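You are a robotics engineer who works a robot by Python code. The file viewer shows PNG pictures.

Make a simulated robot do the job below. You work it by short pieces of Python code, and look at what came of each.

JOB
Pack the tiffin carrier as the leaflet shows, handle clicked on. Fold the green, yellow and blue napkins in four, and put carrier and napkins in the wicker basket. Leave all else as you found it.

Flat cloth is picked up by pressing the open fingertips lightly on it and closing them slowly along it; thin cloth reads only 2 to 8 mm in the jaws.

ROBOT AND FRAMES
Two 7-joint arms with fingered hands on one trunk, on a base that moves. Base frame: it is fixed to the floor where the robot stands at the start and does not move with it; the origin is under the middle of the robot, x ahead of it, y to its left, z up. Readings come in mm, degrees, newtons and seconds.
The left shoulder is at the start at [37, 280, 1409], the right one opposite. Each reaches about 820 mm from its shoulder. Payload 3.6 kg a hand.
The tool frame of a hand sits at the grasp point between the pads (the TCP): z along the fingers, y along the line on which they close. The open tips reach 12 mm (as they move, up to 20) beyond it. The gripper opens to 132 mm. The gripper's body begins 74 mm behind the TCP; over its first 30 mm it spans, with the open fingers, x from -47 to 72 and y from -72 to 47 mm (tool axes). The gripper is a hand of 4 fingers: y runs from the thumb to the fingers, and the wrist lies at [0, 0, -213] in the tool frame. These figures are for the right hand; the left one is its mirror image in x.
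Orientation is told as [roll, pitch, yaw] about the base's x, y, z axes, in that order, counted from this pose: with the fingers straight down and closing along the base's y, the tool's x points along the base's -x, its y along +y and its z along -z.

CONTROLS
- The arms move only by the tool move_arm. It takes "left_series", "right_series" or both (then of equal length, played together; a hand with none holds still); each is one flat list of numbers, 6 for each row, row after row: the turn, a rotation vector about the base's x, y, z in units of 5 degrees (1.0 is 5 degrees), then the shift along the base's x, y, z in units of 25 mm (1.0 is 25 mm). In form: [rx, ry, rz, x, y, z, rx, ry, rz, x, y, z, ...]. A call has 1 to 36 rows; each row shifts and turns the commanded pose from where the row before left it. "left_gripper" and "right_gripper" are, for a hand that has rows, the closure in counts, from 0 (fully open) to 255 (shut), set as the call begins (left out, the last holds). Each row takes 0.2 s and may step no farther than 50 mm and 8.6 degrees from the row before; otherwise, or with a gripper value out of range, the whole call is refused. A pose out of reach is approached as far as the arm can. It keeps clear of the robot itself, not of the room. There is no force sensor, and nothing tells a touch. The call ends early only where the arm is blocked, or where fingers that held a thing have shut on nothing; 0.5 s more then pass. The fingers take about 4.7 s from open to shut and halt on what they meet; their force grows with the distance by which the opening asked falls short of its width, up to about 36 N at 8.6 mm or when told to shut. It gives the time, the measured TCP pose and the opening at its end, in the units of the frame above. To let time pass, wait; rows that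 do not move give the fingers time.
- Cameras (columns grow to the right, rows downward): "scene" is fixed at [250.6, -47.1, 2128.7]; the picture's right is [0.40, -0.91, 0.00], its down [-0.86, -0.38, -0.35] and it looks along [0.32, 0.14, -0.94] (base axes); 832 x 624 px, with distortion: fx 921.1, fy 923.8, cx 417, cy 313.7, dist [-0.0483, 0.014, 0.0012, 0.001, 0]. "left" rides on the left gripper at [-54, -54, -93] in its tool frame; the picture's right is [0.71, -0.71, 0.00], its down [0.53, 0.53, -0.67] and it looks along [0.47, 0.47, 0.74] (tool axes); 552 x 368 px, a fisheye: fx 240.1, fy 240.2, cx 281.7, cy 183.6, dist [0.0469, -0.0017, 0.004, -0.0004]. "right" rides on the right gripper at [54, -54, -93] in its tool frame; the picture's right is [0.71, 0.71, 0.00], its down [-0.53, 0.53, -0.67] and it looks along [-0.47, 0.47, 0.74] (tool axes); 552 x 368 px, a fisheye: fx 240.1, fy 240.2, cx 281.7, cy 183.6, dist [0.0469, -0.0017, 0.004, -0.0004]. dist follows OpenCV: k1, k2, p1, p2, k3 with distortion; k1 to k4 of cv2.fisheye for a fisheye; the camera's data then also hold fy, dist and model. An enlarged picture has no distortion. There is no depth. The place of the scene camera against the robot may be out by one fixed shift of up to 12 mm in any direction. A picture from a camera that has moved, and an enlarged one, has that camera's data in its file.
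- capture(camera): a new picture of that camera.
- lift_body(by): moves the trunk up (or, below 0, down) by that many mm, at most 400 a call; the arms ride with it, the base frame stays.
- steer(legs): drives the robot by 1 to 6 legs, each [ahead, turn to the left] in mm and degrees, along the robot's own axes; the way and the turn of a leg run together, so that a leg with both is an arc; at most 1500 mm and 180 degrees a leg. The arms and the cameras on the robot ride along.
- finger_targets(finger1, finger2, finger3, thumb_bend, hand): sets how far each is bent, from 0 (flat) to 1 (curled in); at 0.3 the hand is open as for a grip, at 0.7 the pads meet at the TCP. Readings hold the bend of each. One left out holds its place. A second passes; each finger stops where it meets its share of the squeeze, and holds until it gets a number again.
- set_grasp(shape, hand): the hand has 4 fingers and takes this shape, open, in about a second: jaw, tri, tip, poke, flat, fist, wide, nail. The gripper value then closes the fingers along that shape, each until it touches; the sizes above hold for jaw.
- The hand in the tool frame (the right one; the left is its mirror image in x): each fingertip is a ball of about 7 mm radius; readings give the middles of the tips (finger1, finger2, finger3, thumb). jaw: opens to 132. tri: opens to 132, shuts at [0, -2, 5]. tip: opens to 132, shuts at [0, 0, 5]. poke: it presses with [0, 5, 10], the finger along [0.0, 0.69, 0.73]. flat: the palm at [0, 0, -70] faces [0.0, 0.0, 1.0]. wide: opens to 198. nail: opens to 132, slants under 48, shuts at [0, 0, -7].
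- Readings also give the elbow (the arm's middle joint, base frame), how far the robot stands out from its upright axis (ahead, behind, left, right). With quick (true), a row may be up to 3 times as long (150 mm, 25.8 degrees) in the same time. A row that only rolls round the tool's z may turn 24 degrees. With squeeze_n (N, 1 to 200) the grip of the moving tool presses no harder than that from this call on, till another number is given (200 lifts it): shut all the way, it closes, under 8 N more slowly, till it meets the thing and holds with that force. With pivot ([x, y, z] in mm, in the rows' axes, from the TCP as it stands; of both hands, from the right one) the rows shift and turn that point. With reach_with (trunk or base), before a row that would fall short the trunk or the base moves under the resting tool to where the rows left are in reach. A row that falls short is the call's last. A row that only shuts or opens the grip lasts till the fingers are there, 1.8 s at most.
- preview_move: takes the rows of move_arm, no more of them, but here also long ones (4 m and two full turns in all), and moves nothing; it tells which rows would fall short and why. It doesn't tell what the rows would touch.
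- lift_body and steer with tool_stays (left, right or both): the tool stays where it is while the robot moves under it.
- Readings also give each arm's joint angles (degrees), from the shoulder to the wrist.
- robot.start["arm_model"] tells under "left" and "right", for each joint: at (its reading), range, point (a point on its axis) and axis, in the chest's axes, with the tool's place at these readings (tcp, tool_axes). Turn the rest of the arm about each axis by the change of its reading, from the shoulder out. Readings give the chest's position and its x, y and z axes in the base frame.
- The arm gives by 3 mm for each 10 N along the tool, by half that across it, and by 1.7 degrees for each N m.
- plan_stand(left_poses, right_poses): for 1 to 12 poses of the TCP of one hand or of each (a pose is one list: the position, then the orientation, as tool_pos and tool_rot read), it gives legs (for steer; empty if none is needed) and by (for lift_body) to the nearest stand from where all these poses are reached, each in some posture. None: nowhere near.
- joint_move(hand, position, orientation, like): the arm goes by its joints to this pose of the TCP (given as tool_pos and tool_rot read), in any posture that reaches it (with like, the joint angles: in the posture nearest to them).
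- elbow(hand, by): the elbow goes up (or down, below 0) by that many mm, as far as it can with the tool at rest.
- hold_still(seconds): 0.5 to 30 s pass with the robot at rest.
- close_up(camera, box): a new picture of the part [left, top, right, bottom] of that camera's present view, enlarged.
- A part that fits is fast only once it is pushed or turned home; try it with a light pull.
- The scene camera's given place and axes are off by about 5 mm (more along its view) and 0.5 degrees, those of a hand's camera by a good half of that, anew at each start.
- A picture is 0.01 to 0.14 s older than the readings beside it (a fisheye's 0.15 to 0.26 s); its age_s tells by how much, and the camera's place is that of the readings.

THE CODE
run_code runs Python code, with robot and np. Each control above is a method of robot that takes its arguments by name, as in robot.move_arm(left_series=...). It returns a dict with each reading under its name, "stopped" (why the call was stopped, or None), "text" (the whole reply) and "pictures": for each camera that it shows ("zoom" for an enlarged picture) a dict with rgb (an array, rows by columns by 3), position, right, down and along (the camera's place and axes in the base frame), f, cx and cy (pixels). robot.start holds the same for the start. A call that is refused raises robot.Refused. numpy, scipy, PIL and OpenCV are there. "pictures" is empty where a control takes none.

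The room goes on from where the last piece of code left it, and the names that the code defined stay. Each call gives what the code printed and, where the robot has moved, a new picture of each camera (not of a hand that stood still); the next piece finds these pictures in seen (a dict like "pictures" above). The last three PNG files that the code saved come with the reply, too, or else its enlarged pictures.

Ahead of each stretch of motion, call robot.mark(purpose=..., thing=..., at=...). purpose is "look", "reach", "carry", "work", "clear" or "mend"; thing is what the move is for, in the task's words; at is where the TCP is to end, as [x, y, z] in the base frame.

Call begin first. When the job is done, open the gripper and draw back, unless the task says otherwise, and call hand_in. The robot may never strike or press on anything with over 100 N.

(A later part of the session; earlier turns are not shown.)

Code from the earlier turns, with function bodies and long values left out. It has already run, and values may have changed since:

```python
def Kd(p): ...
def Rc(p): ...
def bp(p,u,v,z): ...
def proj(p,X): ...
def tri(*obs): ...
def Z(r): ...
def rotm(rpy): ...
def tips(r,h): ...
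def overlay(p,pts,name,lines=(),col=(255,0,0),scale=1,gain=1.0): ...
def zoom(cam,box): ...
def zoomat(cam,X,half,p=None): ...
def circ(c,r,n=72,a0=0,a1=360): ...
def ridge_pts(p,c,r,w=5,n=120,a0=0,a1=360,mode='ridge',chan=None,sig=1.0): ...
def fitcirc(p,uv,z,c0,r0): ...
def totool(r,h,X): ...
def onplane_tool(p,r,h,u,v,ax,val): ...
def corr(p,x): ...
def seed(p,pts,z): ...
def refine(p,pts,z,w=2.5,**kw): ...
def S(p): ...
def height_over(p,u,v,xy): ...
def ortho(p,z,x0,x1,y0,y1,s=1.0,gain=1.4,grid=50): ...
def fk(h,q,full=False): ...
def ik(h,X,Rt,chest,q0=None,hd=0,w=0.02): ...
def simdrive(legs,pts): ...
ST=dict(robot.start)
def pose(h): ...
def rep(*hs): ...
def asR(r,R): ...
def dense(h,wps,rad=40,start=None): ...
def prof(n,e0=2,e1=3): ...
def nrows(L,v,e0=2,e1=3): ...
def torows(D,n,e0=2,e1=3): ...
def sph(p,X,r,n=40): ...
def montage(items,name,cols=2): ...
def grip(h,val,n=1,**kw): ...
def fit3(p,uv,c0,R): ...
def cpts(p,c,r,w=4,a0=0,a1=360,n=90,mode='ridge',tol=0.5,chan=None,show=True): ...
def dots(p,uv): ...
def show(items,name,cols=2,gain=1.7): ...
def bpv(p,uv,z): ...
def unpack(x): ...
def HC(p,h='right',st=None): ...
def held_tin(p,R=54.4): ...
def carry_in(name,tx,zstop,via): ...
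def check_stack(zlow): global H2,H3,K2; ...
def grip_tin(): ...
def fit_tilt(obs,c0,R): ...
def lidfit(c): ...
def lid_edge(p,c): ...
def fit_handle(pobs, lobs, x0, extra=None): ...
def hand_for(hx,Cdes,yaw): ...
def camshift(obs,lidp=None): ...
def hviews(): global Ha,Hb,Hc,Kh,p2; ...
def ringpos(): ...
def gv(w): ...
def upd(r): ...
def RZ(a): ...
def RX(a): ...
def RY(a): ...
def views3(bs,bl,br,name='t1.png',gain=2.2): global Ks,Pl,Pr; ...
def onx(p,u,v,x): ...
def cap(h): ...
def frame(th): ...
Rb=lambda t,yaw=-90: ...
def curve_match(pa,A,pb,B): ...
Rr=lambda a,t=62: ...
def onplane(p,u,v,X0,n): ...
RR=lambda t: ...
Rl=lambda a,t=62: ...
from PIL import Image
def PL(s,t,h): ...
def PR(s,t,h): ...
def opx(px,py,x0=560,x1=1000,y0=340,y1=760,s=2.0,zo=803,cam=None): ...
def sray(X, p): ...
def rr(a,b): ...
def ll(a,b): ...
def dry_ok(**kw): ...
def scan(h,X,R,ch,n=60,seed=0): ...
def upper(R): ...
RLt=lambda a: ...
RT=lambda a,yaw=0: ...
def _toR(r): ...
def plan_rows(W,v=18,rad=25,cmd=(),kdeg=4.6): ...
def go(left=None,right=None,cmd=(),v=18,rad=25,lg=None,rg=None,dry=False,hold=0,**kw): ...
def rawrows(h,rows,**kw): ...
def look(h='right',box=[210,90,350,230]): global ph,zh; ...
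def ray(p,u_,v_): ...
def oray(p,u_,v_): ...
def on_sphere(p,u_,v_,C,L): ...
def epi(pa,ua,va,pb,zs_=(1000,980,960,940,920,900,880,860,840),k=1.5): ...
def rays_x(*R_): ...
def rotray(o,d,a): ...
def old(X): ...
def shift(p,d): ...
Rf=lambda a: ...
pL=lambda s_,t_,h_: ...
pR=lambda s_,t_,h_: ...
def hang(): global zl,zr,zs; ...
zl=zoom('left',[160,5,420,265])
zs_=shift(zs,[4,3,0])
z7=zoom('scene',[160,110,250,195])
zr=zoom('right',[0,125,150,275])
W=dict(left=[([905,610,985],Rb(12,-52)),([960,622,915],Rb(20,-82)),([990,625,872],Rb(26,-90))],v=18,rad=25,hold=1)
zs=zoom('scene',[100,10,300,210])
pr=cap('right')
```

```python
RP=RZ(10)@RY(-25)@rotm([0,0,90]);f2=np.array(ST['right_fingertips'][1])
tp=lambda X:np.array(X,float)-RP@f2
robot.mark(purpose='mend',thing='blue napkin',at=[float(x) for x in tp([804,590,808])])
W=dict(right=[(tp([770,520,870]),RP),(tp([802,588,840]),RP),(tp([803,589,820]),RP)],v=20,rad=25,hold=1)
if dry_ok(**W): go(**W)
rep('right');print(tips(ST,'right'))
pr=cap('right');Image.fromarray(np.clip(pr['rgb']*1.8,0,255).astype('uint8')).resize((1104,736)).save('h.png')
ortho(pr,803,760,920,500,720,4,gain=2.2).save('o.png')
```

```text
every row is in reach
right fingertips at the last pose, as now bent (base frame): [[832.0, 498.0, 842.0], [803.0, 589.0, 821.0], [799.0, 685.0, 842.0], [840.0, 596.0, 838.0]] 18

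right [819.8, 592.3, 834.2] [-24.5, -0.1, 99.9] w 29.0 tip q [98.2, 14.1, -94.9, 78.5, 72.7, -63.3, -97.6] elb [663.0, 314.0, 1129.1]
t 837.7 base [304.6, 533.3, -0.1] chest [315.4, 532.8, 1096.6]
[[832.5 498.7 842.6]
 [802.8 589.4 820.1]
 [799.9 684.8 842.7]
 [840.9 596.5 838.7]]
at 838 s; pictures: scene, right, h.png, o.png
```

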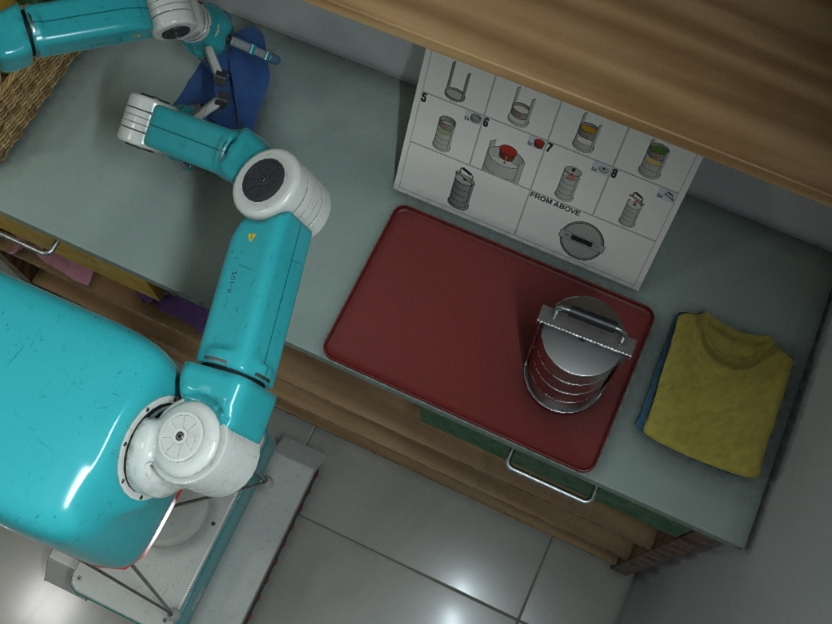

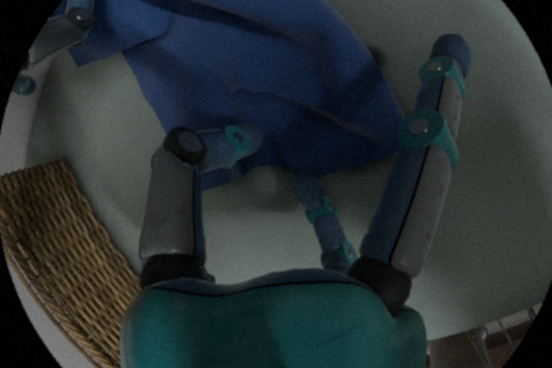

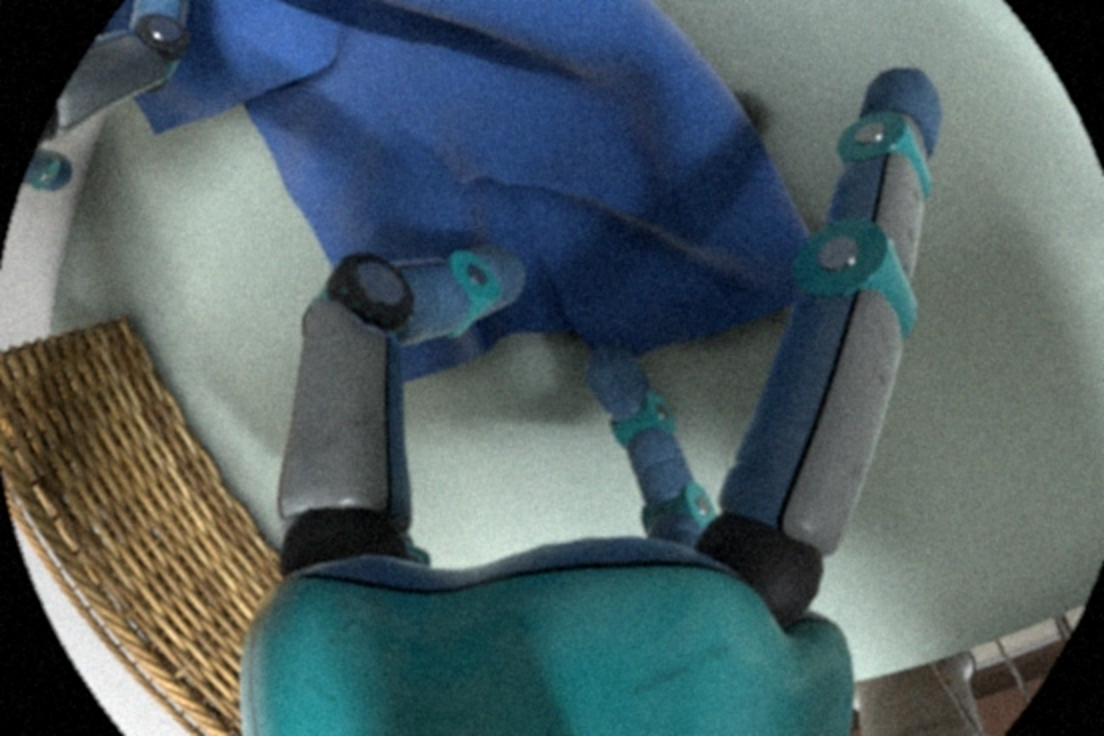

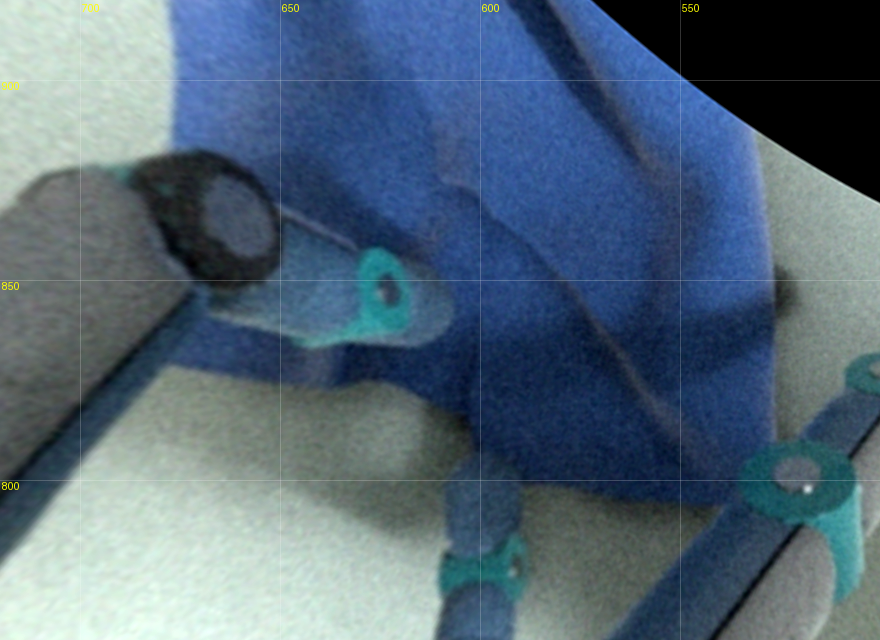

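```python
robot.mark(purpose='mend',thing='blue napkin',at=[float(x) for x in tp([808,672,808])])
go(right=[(tp([804.5,589,813]),RP),(tp([804.5,589,806.3]),RP)],v=6,rad=2)
print(tips(ST,'right')[1])
W=dict(right=[(tp([805,625,806.3]),RP),(tp([809,670,806.3]),RP)],v=8,rad=10,cmd=('right',))
if dry_ok(**W): go(**W)
rep('right');print(tips(ST,'right'))
pr=cap('right');Image.fromarray(np.clip(pr['rgb']*1.8,0,255).astype('uint8')).resize((1104,736)).save('h.png')
ortho(pr,803,760,960,500,720,4,gain=2.2).save('o.png')
zs=zoom('scene',[100,10,300,210]);Image.fromarray(np.clip(zs['rgb']*1.9,0,255).astype('uint8')).save('sz.png')
```

```text
[804.8 588.4 806.6]
every row is in reach
right fingertips at the last pose, as now bent (base frame): [[838.0, 578.0, 829.0], [809.0, 670.0, 807.0], [805.0, 765.0, 828.0], [846.0, 676.0, 825.0]] 13

right [825.7, 672.8, 820.2] [-25.3, 0.1, 99.9] w 28.3 tip q [87.6, -4.4, -76.7, 53.9, 57.5, -72.9, -110.0] elb [631.9, 389.0, 1054.8]
t 842.3 base [304.6, 533.3, -0.1] chest [315.0, 533.2, 1097.3]
[[838.3 579.2 828.9]
 [808.9 669.8 805.8]
 [805.7 765.4 828.3]
 [846.8 677.  825. ]]
at 842 s; pictures: scene, right, h.png, o.png, sz.png
```

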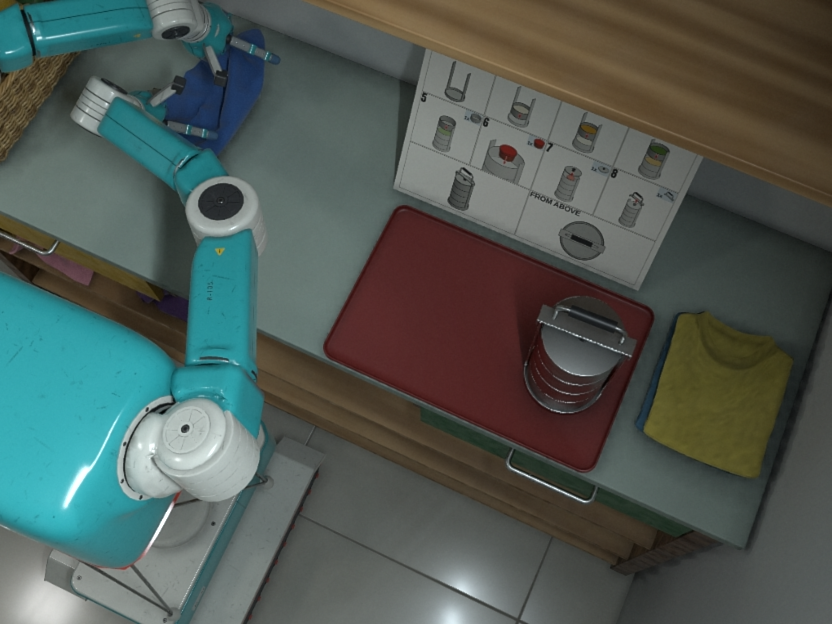

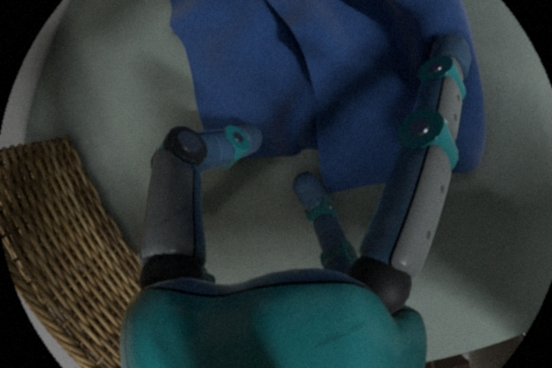

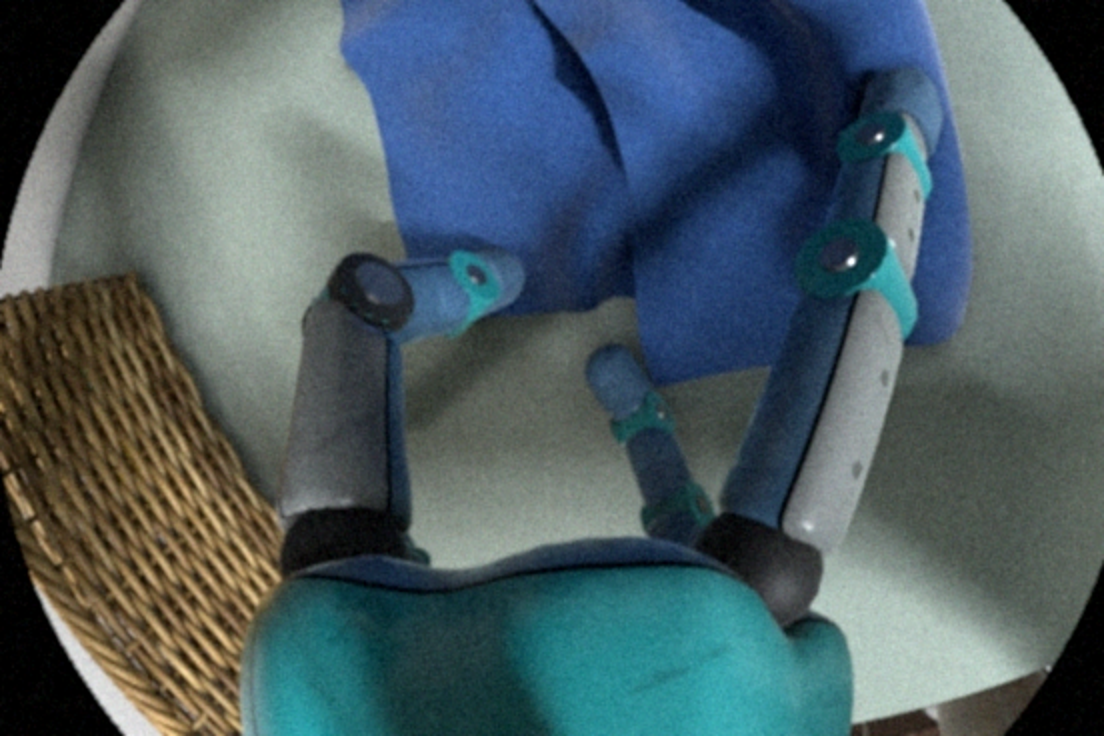

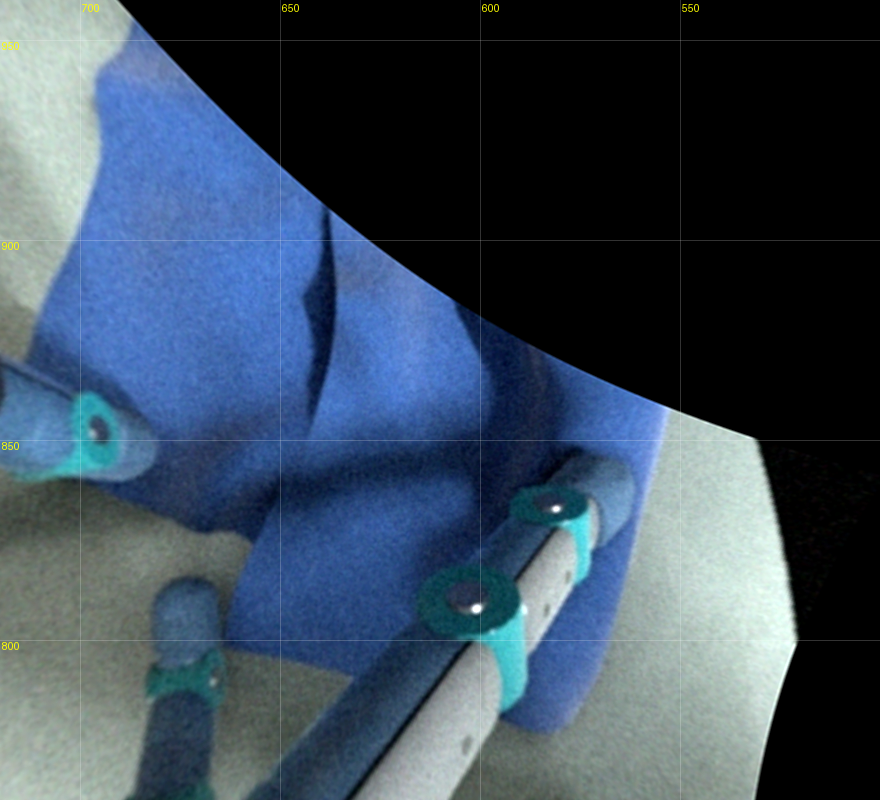

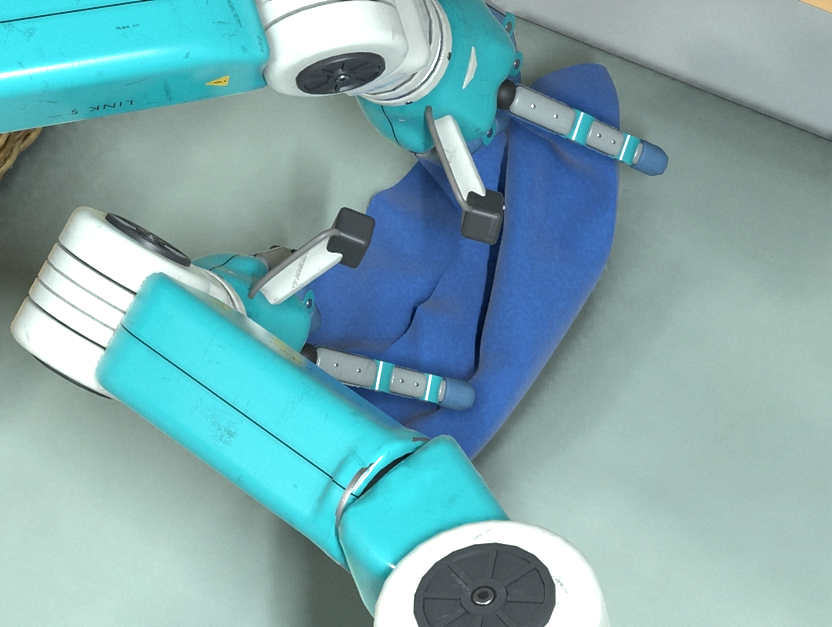

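```python
robot.mark(purpose='mend',thing='blue napkin',at=[795,619,813])
W=dict(right=[([818,660,850],RZ(0)@RY(-20)@rotm([0,0,85])),([797,622,850],[0,0,10]),([795,619,828],RT(-1.5,-14))],v=20,rad=20)
if dry_ok(**W): go(**W,cmd=('right',))
upd(robot.finger_targets(thumb_bend=0.695,hand='right'))
upd(robot.finger_targets(finger2=0.50,hand='right'))
rep('right');print(tips(ST,'right'),ST['right_bend'])
pr=cap('right');Image.fromarray(np.clip(pr['rgb']*1.8,0,255).astype('uint8')).resize((1104,736)).save('h.png')
zr=zoom('right',[170,60,390,280])
ortho(pr,803,750,900,550,750,4.5,gain=2.2).save('o.png');print(proj(pr,tips(ST,'right'))*2)
```

```text
right hand would fall short: row 2, 3, 4, 5, 6, 7, 8, 9, 10, 11, 12, 13, 14, 15, 16, 17, 18, 19, 20, 21, 22, 23, 24, 25, 26, 27, 28 (row 2: the arm would meet the robot's body; short by 4.0 mm and 2.0 degrees; another posture of the arm reaches the last pose; with reach_with the robot looks for a place from which the rows are in reach)
right fingertips at the last pose, as now bent (base frame): [[702.0, 642.0, 837.0], [799.0, 639.0, 823.0], [887.0, 597.0, 838.0], [789.0, 599.0, 824.0]] 29

right [826.3, 672.9, 823.0] [-25.5, 0.0, 99.9] w 81.8 fingers q [87.8, -4.4, -76.5, 53.8, 57.6, -73.0, -110.2] elb [632.1, 390.1, 1055.8]
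t 844.5 base [304.6, 533.3, -0.1] chest [314.9, 533.0, 1097.4]
[[838.9 579.3 831.5]
 [799.1 668.3 805.8]
 [806.3 765.4 831.3]
 [836.  675.3 821.3]] [0.05, 0.55, 0.06, 0.69]
[[915.4 101.6]
 [643.8 392.4]
 [377.  503.6]
 [540.8 308.1]]
at 844 s; pictures: scene, right, h.png, o.png
```

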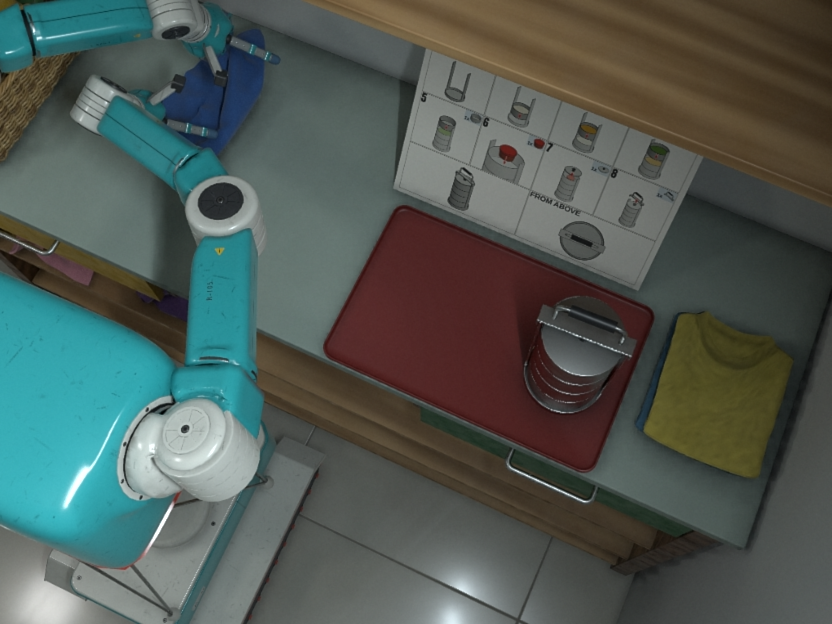

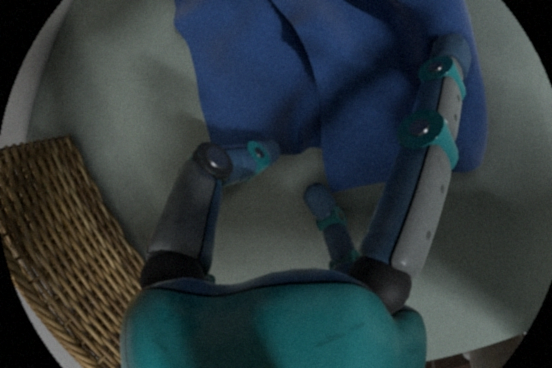

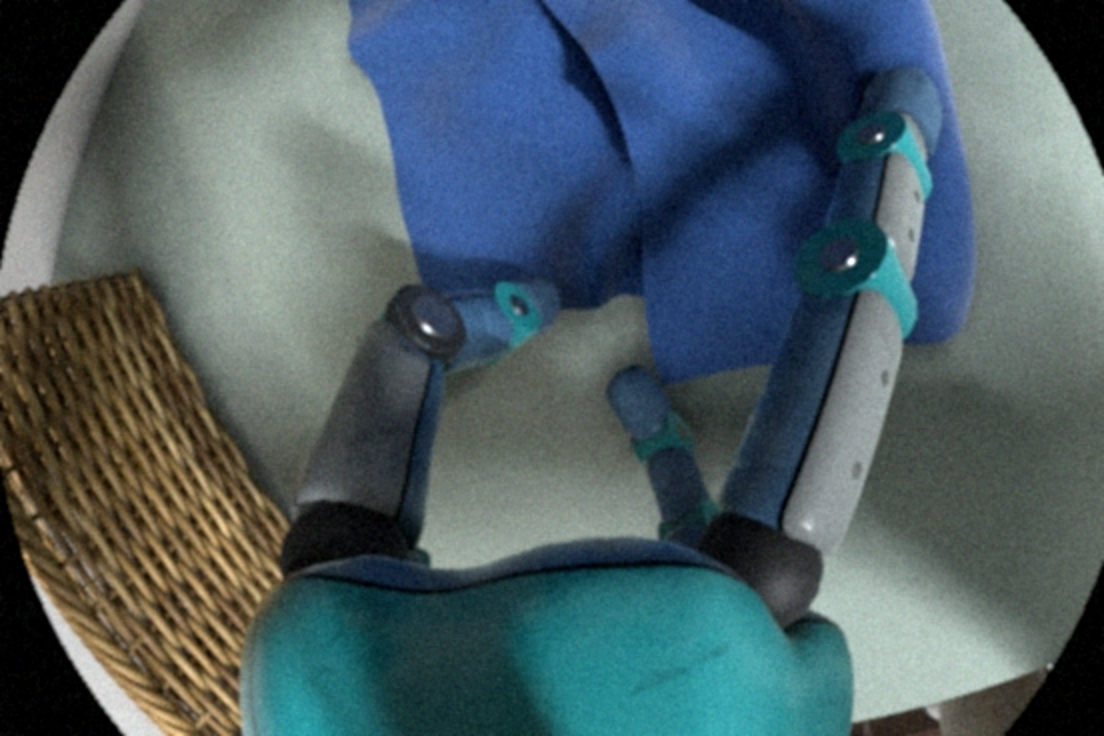

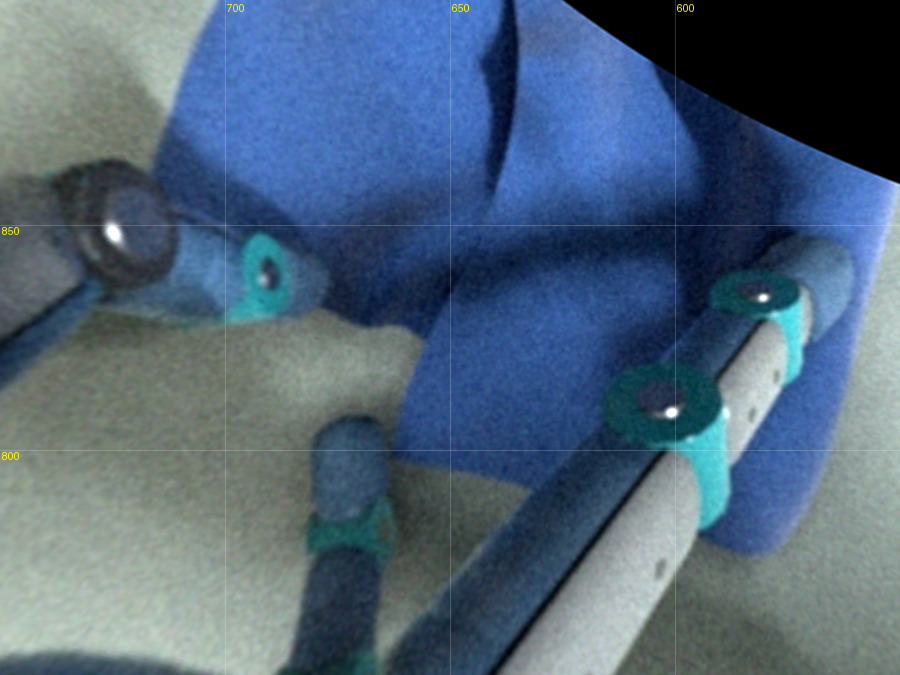

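```python
for W in (dict(right=[([822,655,838],RP),([805,612,848],RZ(0)@RY(-14)@rotm([0,0,60])),([795,612,842],RT(0,-10)),([795,619,828],RT(-1.5,-14))],v=20,rad=20),
          dict(right=[([822,655,838],RP),([805,612,848],RZ(0)@RY(-14)@rotm([0,0,60])),([795,612,842],RT(0,-10)),([795,619,812],RT(-1.5,-14)),([800,630,870],RT(15,-14)),([823,680,830],RT(20,-14))],v=20,rad=20)):
    print(dry_ok(**W))
```

```text
every row is in reach
right fingertips at the last pose, as now bent (base frame): [[702.0, 642.0, 834.0], [802.0, 650.0, 821.0], [887.0, 597.0, 834.0], [792.0, 610.0, 820.0]] 30

True
every row is in reach
right fingertips at the last pose, as now bent (base frame): [[729.0, 699.0, 836.0], [830.0, 710.0, 835.0], [914.0, 654.0, 836.0], [821.0, 674.0, 819.0]] 38

True
at 844 s; pictures: scene
```

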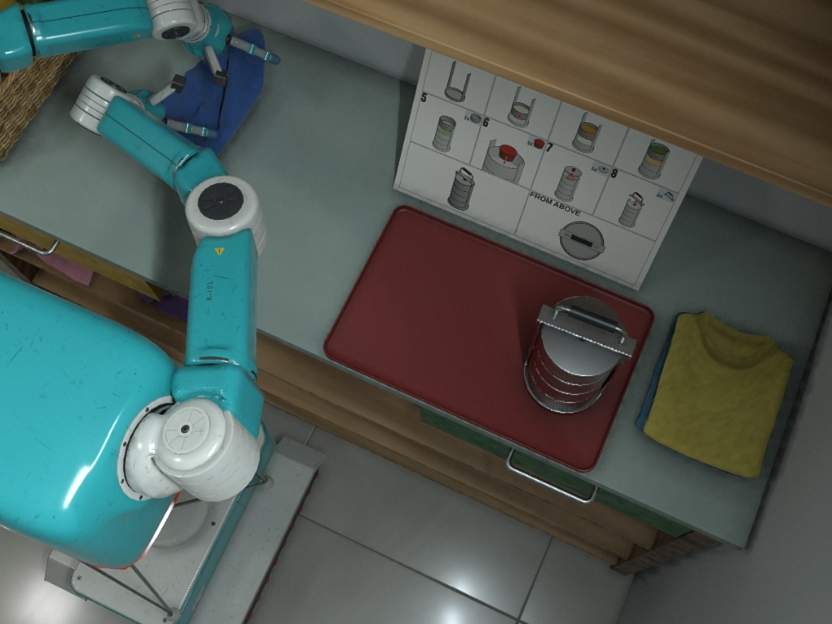

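```python
W=dict(right=[([824,670,834],RP),([820,650,840],RP),([805,612,848],RZ(0)@RY(-14)@rotm([0,0,60])),([795,612,842],RT(0,-10)),([795,619,828],RT(-1.5,-14))],v=22,rad=14)
if dry_ok(**W):
    go(**W)
    upd(robot.finger_targets(finger2=0.50,hand='right'))
rep('right');print(tips(ST,'right'),ST['right_bend'])
pr=cap('right');Image.fromarray(np.clip(pr['rgb']*1.8,0,255).astype('uint8')).resize((1104,736)).save('h.png')
ortho(pr,803,750,900,550,750,4.5,gain=2.2).save('o.png');print(proj(pr,tips(ST,'right'))*2)
```

```text
every row is in reach
right fingertips at the last pose, as now bent (base frame): [[702.0, 641.0, 834.0], [802.0, 649.0, 820.0], [886.0, 596.0, 834.0], [792.0, 610.0, 819.0]] 28

right [793.8, 618.5, 825.1] [-1.5, 0.1, -13.8] w 81.8 fingers q [82.0, -5.9, -54.5, 43.8, 61.5, -94.9, -16.1] elb [628.0, 387.1, 1035.9]
t 851.3 base [304.6, 533.3, -0.1] chest [315.1, 533.0, 1097.3]
[[702.1 641.  834.6]
 [803.9 656.7 819. ]
 [885.7 596.1 834. ]
 [792.5 610.1 819.5]] [0.05, 0.5, 0.06, 0.69]
[[910.9 108.7]
 [653.7 406.6]
 [376.2 507. ]
 [537.8 314. ]]
at 851 s; pictures: scene, right, h.png, o.png
```

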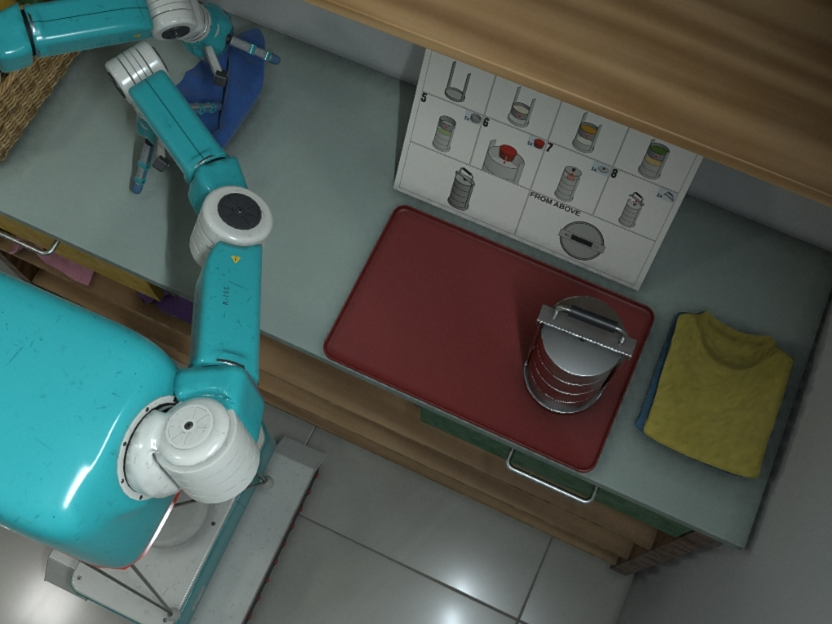

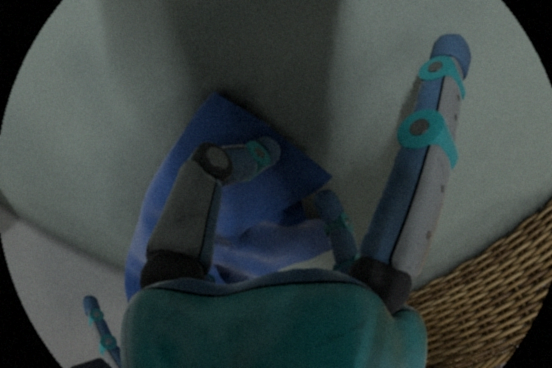

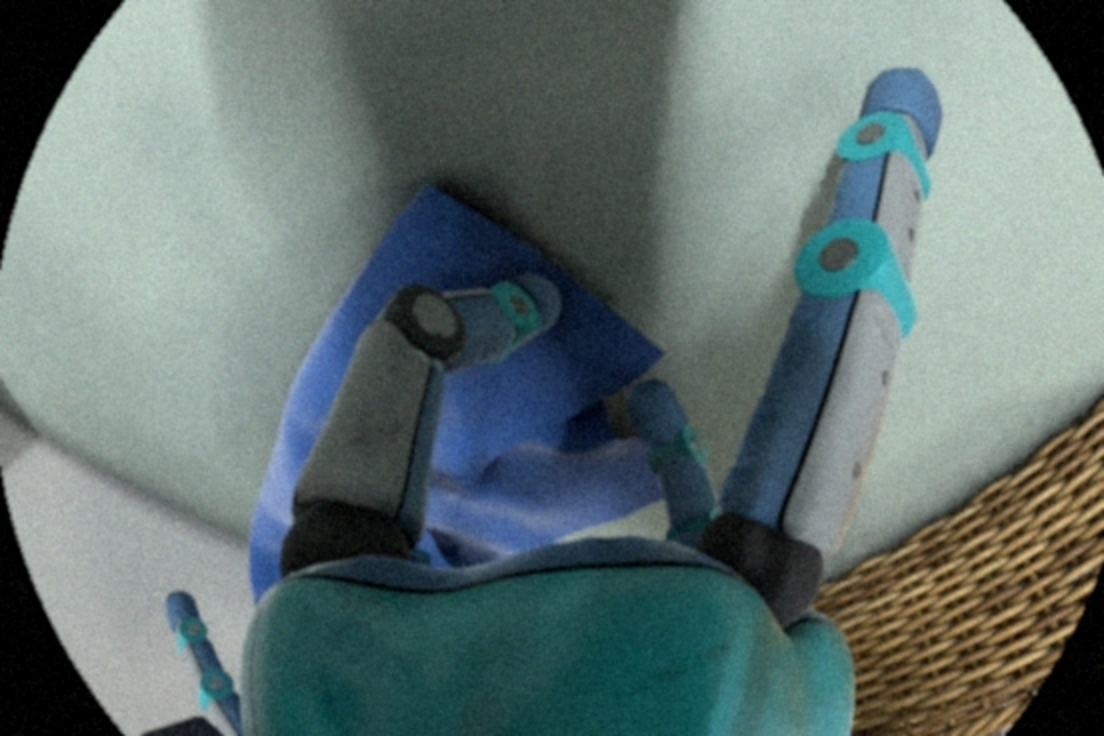

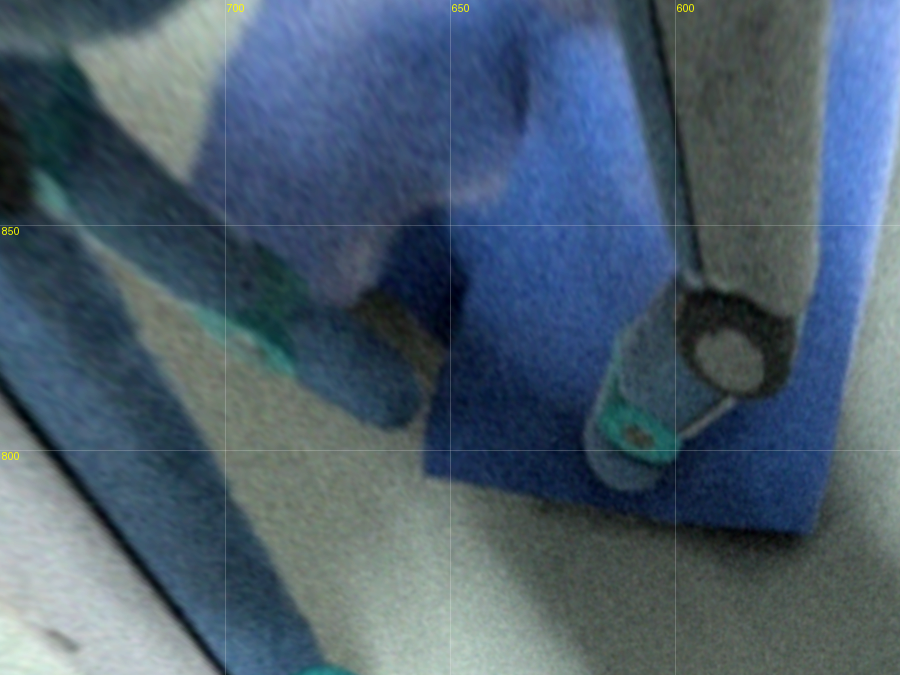

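```python
RM=RT(-2.5,-14)
go(right=[([794.5,615.5,818],RM),([794.5,615.5,810.6],RM)],v=5,rad=2)
rep('right');print(tips(ST,'right'))
robot.mark(purpose='mend',thing='blue napkin',at=[794,615,812])
upd(robot.finger_targets(finger2=0.60,hand='right'))
rep('right');print(tips(ST,'right'),ST['right_bend'])
look('right',[220,110,360,250])
```

```text
right [795.2, 616.7, 814.6] [-2.1, 0.0, -13.8] w 81.8 fingers q [83.1, -5.7, -59.1, 41.8, 65.6, -92.3, -16.3] elb [629.0, 387.9, 1038.9]
t 852.7 base [304.6, 533.3, -0.1] chest [314.7, 533.0, 1096.8]
[[703.5 639.3 823.9]
 [805.3 654.9 808. ]
 [887.1 594.4 823.7]
 [793.9 608.3 809.1]]
right [795.0, 616.5, 814.0] [-2.0, 0.0, -13.8] w 81.8 fingers q [83.0, -5.6, -59.1, 42.1, 65.5, -92.3, -16.2] elb [629.0, 387.9, 1038.9]
t 853.9 base [304.6, 533.3, -0.1] chest [314.6, 533.2, 1096.9]
[[703.3 639.  823.3]
 [801.1 640.6 808.8]
 [886.9 594.1 823.1]
 [793.3 608.8 807.9]] [0.05, 0.59, 0.06, 0.69]
at 854 s; pictures: scene, right, h.png, hz.png
```

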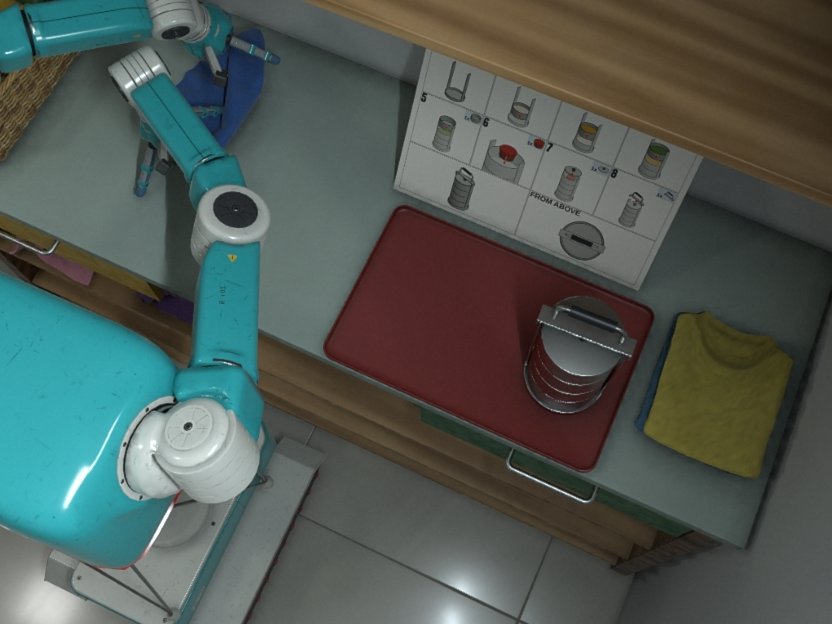

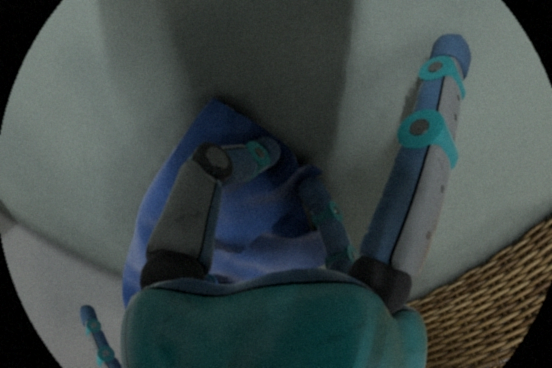

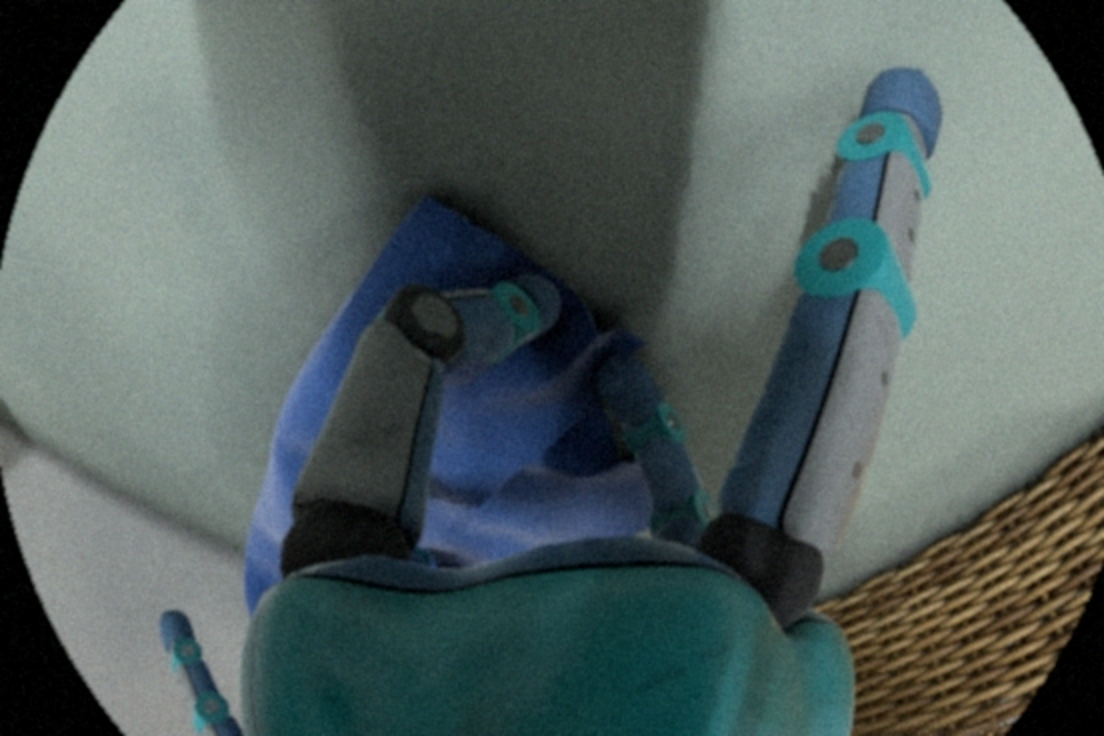

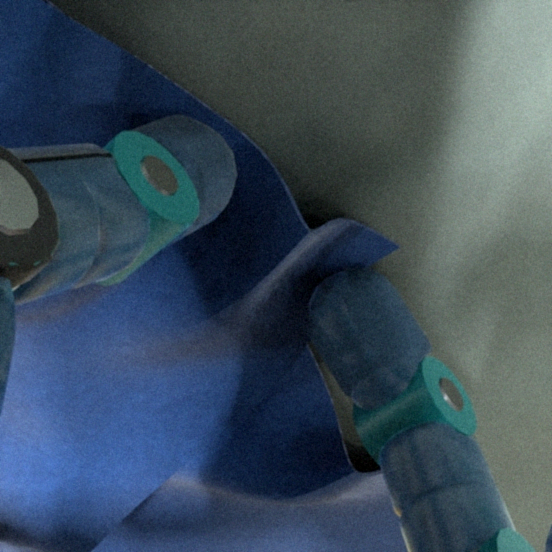

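```python
upd(robot.finger_targets(finger2=0.70,hand='right'))
rep('right');T=tips(ST,'right');print(T,ST['right_bend'],np.linalg.norm(T[1]-T[3]))
look('right',[230,110,350,230])
```

```text
right [794.9, 616.5, 814.2] [-2.2, 0.0, -13.8] w 81.8 fingers q [83.1, -5.8, -59.1, 41.8, 65.5, -92.4, -16.3] elb [629.0, 387.9, 1038.9]
t 855.1 base [304.6, 533.3, -0.1] chest [314.6, 533.2, 1096.9]
[[703.2 639.1 823.5]
 [796.8 624.2 808. ]
 [886.8 594.2 823.3]
 [793.7 607.5 808.4]] [0.05, 0.69, 0.06, 0.69] 17.030560765870355
at 855 s; pictures: scene, h.png, hz.png
```

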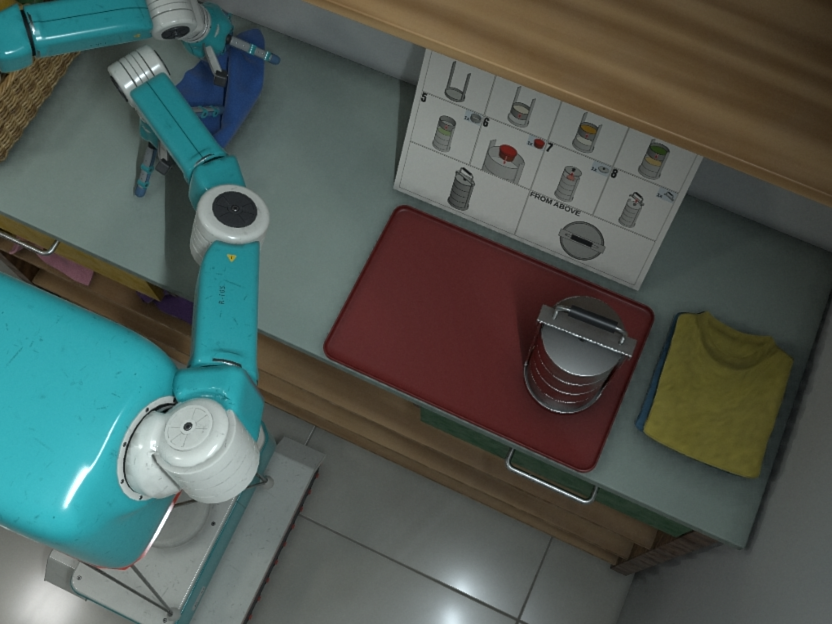

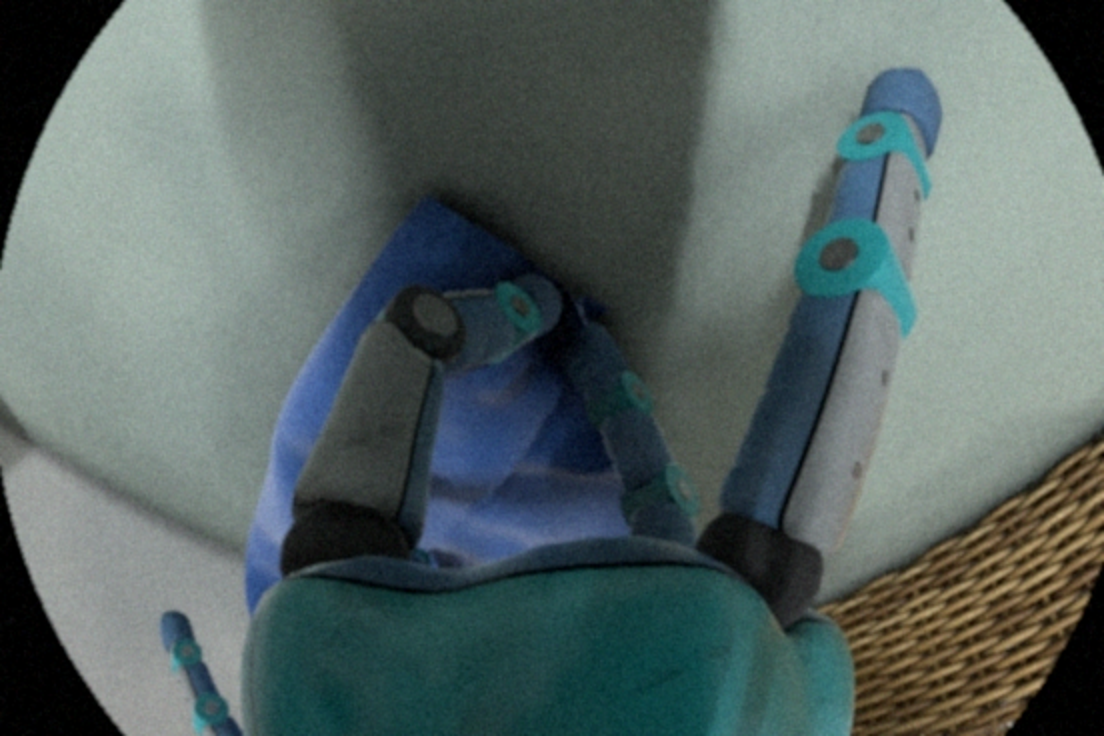

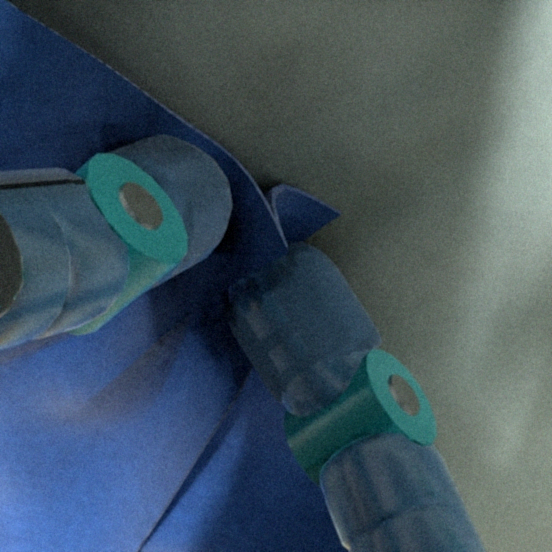

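```python
upd(robot.finger_targets(finger2=0.735,thumb_bend=0.735,hand='right'))
T=tips(ST,'right');print(T,ST['right_bend'],np.linalg.norm(T[1]-T[3]))
robot.mark(purpose='mend',thing='blue napkin',at=[803,632,862])
W=dict(right=[([795,614,832],RT(2,-14)),([803,630,864],RT(14,-14))],v=9,rad=10,cmd=('right',))
if dry_ok(**W): go(**W)
rep('right');T=tips(ST,'right');print(ST['right_bend'],np.linalg.norm(T[1]-T[3]))
look('right',[180,70,380,270])
zs=zoom('scene',[100,10,300,210]);Image.fromarray(np.clip(zs['rgb']*1.9,0,255).astype('uint8')).save('sz.png')
```

```text
[[703.  637.8 822.3]
 [796.5 621.  808.4]
 [886.5 592.6 821.7]
 [793.5 609.2 808.1]] [0.05, 0.7, 0.06, 0.69] 12.233560397529399
every row is in reach
right fingertips at the last pose, as now bent (base frame): [[711.0, 651.0, 873.0], [805.0, 637.0, 862.0], [895.0, 605.0, 873.0], [802.0, 625.0, 858.0]] 11

right [803.2, 630.1, 864.7] [14.3, -0.2, -14.0] w 81.6 fingers q [79.2, 4.9, -54.0, 62.5, 67.2, -86.2, -9.9] elb [648.0, 328.9, 1032.9]
t 858.9 base [304.6, 533.3, -0.1] chest [315.0, 533.0, 1097.0]
[0.05, 0.7, 0.06, 0.69] 12.233560397529487
at 859 s; pictures: scene, right, h.png, hz.png, sz.png
```

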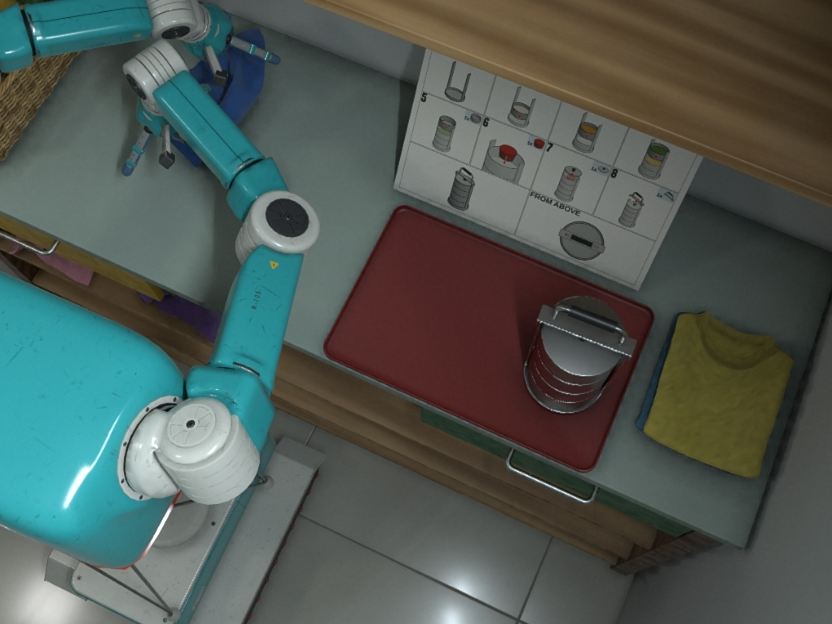

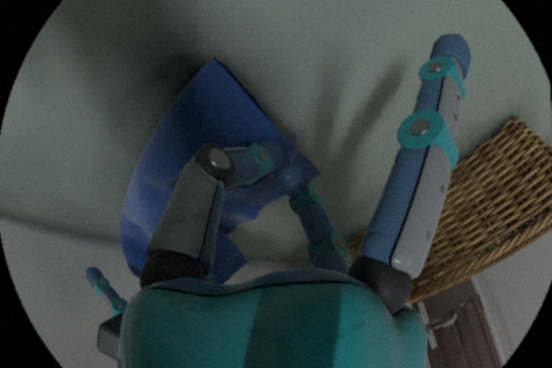

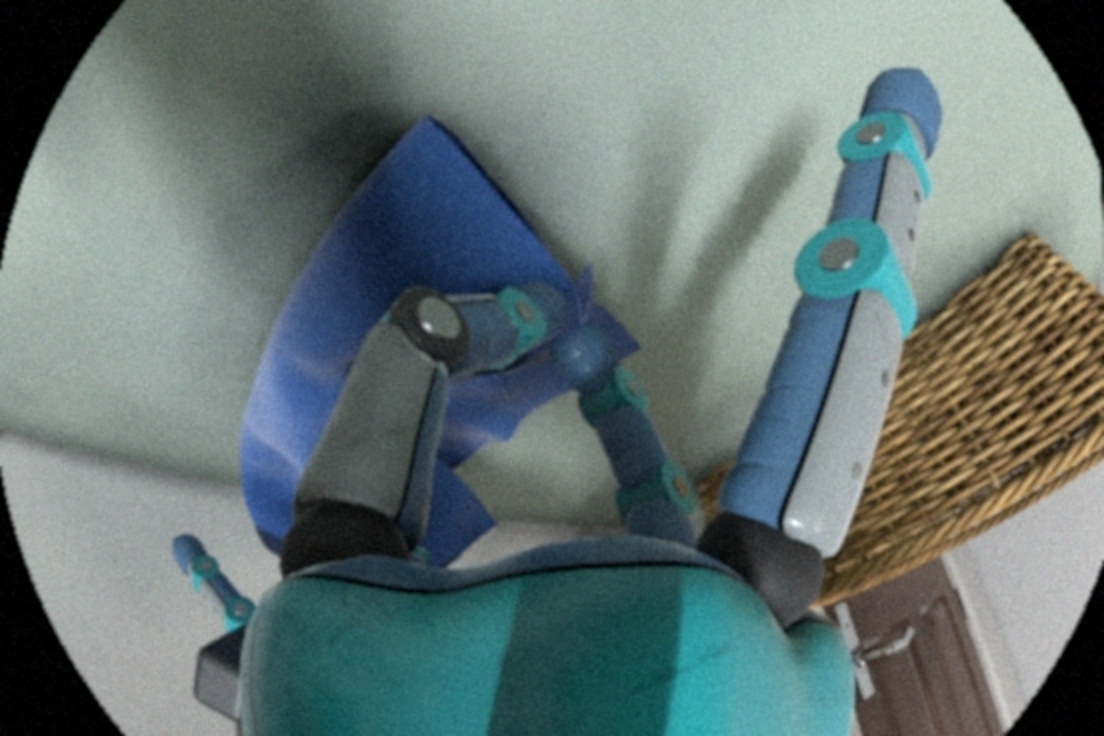

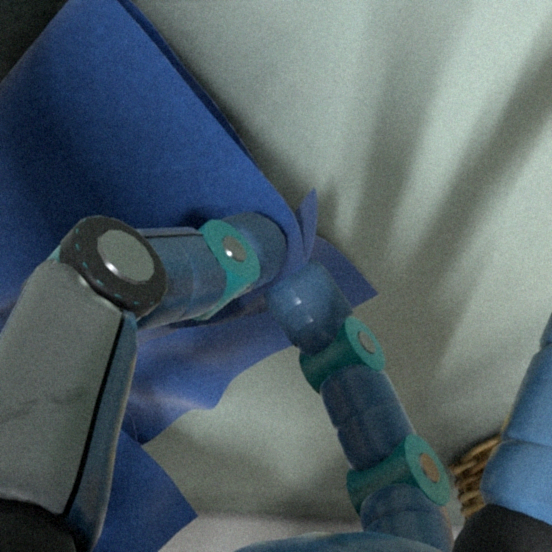

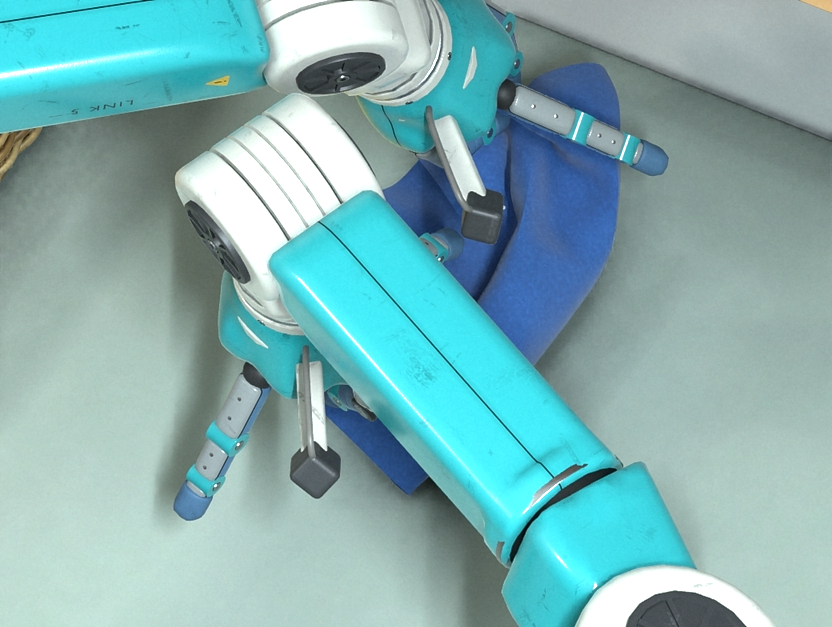

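```python
print('A',bp(ph,320,173.5,803),'edge',bp(zh,325,237,803),bp(zh,250,158,803),bp(zh,220,405,803),bp(zh,290,345,803))
print('fold',tri((shift(zs,[2,3,0]),411,494),(ph,214,58)))
ortho(ph,803,750,950,550,750,4.5,gain=2.2).save('o.png')
```

```text
A [848.  714.7 803. ] edge [829.3 678.1 803. ] [812.  638.9 803. ] [938.7 694.7 803. ] [886.8 700.8 803. ]
fold (array([786.4, 585.2, 804.7]), [1.0, 1.0])
at 859 s; pictures: o.png
```

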